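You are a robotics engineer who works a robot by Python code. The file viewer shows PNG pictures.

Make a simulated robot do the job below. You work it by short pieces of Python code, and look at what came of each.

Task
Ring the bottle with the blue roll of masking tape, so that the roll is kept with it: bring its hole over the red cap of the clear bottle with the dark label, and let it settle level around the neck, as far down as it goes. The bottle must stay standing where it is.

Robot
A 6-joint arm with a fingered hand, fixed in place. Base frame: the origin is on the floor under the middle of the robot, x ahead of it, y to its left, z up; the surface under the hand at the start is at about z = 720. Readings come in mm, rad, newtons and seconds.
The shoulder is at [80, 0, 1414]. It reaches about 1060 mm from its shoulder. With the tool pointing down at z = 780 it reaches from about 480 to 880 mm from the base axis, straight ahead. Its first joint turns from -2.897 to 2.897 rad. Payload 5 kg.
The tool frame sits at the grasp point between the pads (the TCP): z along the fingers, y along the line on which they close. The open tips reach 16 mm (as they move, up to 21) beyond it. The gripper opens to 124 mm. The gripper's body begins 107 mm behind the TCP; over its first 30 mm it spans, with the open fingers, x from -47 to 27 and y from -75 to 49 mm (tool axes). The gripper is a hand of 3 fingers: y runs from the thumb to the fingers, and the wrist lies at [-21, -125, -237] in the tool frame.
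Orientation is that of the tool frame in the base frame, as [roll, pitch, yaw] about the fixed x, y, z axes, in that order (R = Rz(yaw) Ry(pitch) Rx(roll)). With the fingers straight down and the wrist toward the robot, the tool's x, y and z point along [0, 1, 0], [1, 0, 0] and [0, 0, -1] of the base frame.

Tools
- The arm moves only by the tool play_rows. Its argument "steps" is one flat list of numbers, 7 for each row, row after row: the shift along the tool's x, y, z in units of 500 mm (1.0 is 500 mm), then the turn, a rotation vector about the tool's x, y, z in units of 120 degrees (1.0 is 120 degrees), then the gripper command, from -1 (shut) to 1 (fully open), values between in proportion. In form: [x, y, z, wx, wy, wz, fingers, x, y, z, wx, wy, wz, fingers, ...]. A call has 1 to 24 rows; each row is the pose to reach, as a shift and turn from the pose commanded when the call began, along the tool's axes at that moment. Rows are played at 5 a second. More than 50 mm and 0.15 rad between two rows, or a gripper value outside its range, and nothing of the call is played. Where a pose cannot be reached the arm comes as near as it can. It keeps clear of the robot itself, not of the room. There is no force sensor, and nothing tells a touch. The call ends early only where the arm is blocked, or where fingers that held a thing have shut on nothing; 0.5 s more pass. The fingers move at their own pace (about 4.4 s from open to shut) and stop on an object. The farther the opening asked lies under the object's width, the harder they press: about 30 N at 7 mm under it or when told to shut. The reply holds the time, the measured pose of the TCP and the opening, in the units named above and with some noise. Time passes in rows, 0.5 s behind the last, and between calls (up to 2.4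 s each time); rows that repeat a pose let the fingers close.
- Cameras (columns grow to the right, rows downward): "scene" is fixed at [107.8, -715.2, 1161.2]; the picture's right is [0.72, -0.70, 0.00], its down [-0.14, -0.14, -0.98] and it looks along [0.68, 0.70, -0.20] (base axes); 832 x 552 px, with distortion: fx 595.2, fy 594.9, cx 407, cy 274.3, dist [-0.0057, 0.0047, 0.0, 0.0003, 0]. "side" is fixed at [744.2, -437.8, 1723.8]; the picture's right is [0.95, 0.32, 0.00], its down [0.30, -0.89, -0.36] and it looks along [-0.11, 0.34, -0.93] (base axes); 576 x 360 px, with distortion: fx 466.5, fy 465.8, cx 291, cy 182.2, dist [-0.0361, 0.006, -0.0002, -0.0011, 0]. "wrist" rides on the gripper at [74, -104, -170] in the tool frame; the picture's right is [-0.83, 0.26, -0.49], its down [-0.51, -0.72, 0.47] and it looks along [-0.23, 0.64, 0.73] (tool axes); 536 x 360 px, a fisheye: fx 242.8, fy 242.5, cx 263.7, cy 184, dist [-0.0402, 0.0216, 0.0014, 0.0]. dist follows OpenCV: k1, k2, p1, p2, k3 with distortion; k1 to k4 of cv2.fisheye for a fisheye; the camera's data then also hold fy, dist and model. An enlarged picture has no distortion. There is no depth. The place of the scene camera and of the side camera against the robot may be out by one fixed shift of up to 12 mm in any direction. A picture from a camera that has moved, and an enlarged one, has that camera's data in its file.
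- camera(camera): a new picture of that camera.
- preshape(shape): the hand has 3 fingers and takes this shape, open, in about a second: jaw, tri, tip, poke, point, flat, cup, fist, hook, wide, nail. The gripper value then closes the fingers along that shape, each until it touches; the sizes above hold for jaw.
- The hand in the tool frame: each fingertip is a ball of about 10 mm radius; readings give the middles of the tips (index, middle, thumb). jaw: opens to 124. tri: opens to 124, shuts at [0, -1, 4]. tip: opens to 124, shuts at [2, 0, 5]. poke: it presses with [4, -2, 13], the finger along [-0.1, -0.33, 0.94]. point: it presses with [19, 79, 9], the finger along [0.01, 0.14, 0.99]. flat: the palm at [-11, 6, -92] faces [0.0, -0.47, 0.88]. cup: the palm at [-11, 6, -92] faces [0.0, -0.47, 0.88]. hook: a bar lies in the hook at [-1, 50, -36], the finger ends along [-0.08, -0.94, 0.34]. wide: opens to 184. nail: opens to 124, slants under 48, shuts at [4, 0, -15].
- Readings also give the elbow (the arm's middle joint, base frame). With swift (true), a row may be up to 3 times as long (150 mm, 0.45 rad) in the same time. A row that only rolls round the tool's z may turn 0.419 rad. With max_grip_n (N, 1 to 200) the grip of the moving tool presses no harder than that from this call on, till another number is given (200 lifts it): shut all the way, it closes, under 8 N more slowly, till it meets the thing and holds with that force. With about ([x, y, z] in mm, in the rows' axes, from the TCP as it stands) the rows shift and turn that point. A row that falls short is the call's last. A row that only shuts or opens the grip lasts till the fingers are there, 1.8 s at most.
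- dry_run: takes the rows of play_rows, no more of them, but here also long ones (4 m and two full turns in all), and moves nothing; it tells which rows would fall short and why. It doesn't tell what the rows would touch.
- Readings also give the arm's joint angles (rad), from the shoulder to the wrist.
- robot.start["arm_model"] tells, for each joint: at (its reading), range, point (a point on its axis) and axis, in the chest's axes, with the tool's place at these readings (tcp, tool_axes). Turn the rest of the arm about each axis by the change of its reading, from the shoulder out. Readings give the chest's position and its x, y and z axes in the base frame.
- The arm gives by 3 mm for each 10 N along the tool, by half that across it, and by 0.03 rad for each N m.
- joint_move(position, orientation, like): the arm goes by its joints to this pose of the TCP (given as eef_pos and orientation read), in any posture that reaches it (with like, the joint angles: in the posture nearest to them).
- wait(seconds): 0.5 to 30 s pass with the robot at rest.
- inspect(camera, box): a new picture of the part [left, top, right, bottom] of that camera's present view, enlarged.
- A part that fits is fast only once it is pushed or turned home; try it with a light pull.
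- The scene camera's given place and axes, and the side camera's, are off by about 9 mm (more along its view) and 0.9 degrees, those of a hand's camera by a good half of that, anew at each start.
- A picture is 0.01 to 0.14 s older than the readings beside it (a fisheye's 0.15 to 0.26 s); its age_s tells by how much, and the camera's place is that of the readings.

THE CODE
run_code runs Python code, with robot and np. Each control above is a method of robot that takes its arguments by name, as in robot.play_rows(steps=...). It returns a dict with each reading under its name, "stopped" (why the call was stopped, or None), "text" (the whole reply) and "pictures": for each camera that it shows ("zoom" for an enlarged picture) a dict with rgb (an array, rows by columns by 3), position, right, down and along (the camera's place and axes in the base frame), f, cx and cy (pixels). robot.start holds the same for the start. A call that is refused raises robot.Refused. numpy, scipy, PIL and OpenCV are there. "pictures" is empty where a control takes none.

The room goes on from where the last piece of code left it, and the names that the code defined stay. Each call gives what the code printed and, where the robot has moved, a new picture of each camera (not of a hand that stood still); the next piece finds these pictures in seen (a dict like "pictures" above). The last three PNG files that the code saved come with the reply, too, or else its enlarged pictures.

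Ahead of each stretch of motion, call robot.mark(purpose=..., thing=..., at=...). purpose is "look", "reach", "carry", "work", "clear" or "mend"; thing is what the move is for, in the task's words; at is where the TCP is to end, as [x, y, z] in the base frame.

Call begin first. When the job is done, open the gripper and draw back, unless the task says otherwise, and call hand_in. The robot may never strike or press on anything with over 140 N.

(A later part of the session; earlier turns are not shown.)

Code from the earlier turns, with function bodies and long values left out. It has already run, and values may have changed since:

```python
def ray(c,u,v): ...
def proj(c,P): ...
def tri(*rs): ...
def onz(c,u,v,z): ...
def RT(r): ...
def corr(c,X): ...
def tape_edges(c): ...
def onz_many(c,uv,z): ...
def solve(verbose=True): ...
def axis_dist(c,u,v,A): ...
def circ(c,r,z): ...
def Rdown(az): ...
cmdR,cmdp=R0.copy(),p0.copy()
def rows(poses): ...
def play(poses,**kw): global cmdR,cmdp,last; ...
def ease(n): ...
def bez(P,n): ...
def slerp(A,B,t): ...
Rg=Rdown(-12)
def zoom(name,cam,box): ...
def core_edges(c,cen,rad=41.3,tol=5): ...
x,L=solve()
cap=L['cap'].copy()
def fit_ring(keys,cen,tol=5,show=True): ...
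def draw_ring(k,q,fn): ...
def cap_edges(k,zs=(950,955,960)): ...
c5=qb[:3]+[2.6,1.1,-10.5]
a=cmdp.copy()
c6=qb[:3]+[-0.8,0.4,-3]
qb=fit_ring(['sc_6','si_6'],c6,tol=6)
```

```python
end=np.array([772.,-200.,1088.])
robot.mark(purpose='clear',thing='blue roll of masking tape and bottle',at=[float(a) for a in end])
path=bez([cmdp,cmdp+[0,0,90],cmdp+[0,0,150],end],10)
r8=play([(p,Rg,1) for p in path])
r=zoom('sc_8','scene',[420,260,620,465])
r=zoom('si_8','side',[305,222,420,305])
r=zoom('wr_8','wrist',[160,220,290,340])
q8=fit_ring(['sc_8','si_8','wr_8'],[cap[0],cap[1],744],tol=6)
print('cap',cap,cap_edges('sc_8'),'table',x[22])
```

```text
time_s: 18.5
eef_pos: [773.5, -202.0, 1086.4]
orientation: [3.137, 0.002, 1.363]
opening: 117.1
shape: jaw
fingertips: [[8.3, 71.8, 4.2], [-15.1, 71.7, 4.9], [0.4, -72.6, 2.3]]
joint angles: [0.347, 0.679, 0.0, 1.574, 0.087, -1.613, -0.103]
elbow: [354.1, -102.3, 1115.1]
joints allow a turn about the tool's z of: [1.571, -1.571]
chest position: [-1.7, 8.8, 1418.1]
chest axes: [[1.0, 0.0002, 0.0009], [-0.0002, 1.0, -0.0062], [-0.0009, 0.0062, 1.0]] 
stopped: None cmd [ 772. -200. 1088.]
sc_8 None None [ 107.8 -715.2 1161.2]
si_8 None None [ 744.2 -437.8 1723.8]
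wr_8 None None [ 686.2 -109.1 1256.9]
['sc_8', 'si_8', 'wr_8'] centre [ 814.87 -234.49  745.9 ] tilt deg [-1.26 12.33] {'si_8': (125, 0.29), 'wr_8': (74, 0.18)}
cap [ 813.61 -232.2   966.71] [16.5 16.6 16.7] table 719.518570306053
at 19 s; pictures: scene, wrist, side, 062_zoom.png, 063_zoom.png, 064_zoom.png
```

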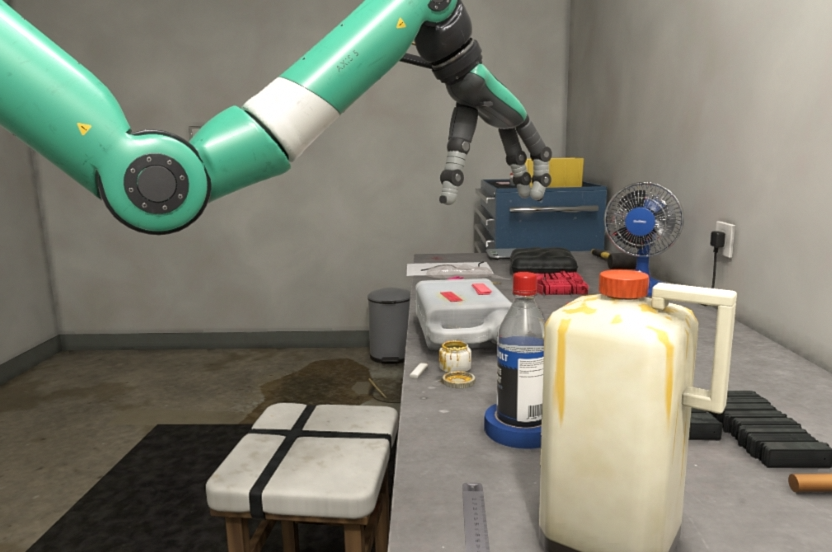

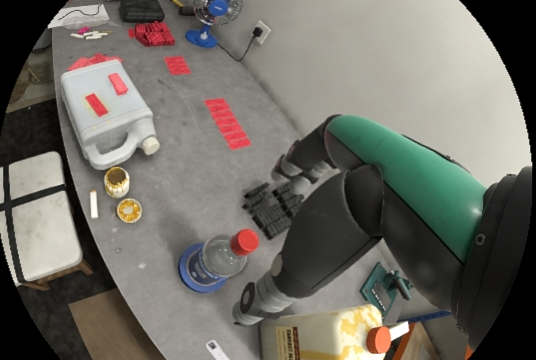

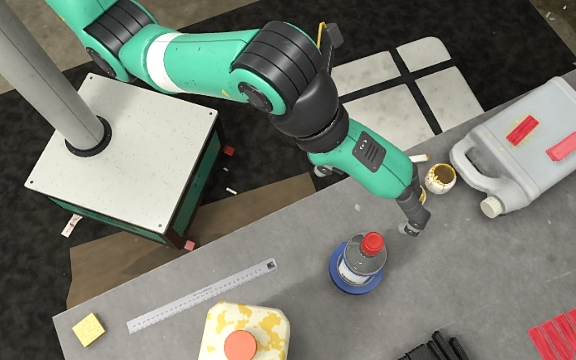

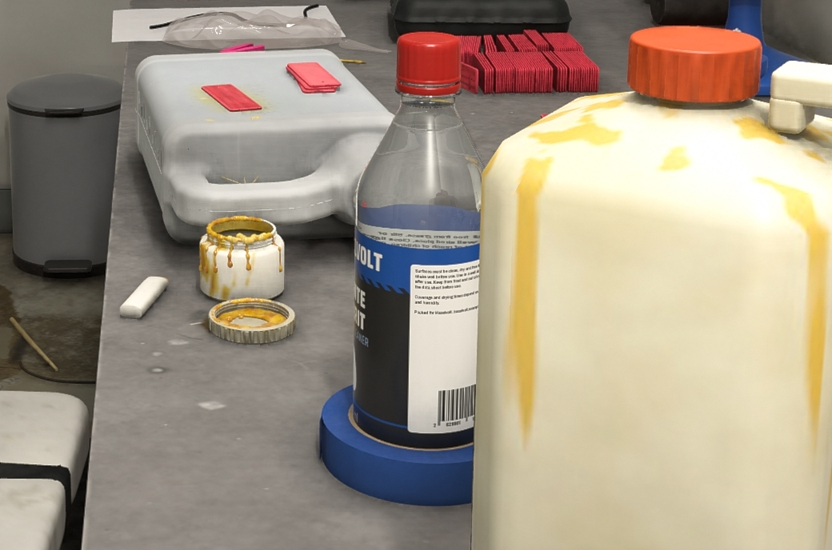

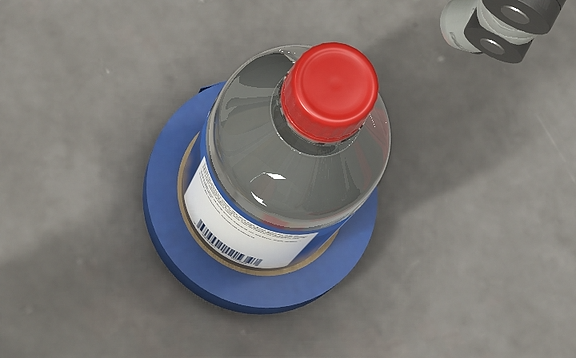

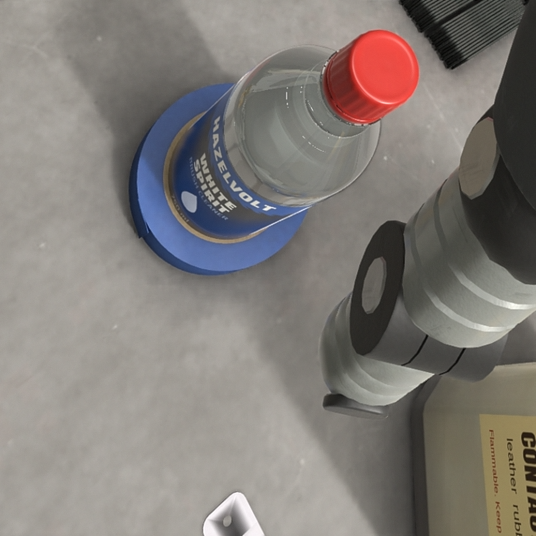

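```python
r=zoom('sc_9','scene',[465,385,570,455])
ql=np.array([814.0,-232.0,744.0,0,0])
draw_ring('sc_9',ql,'a.png'); draw_ring('si_8',ql,'b.png'); draw_ring('wr_8',ql,'c.png')
```

```text
sc_9 None None [ 107.8 -715.2 1161.2]
at 21 s; pictures: a.png, b.png, c.png
```

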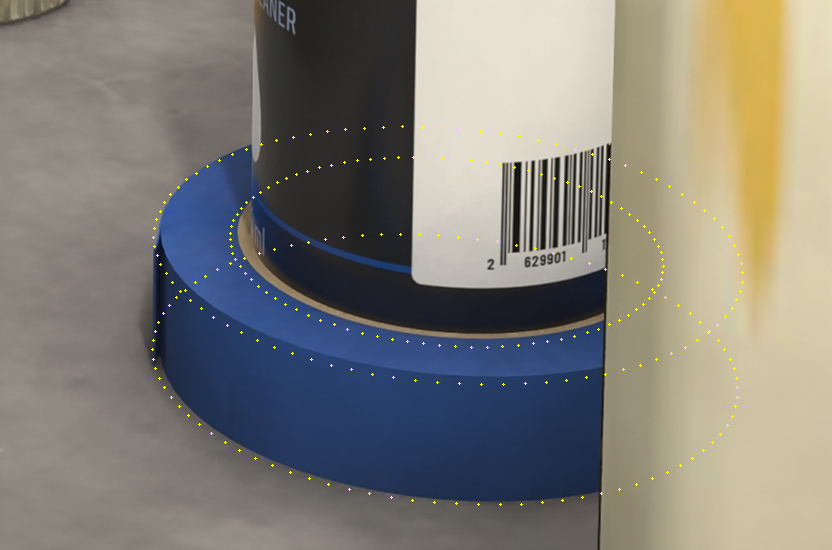

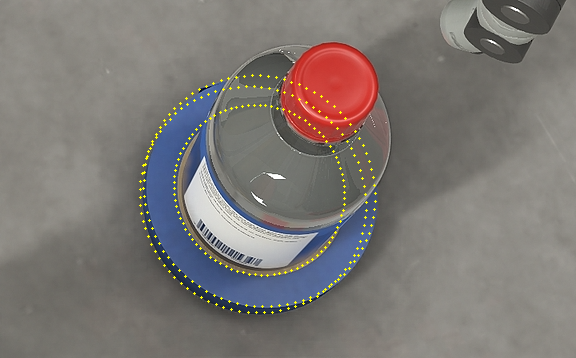

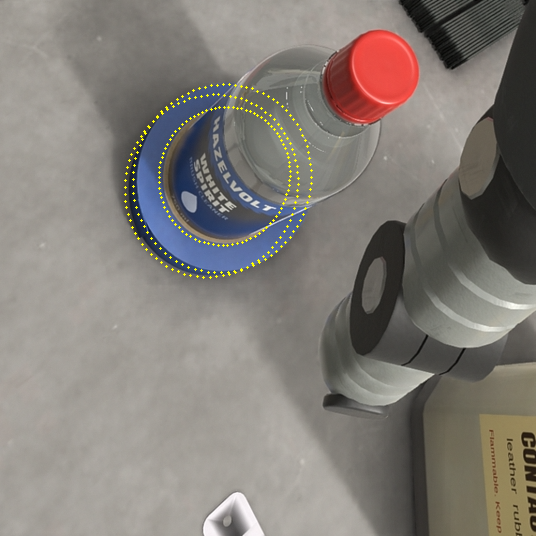

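Request:
hand_in()

```text
Handed in.
```

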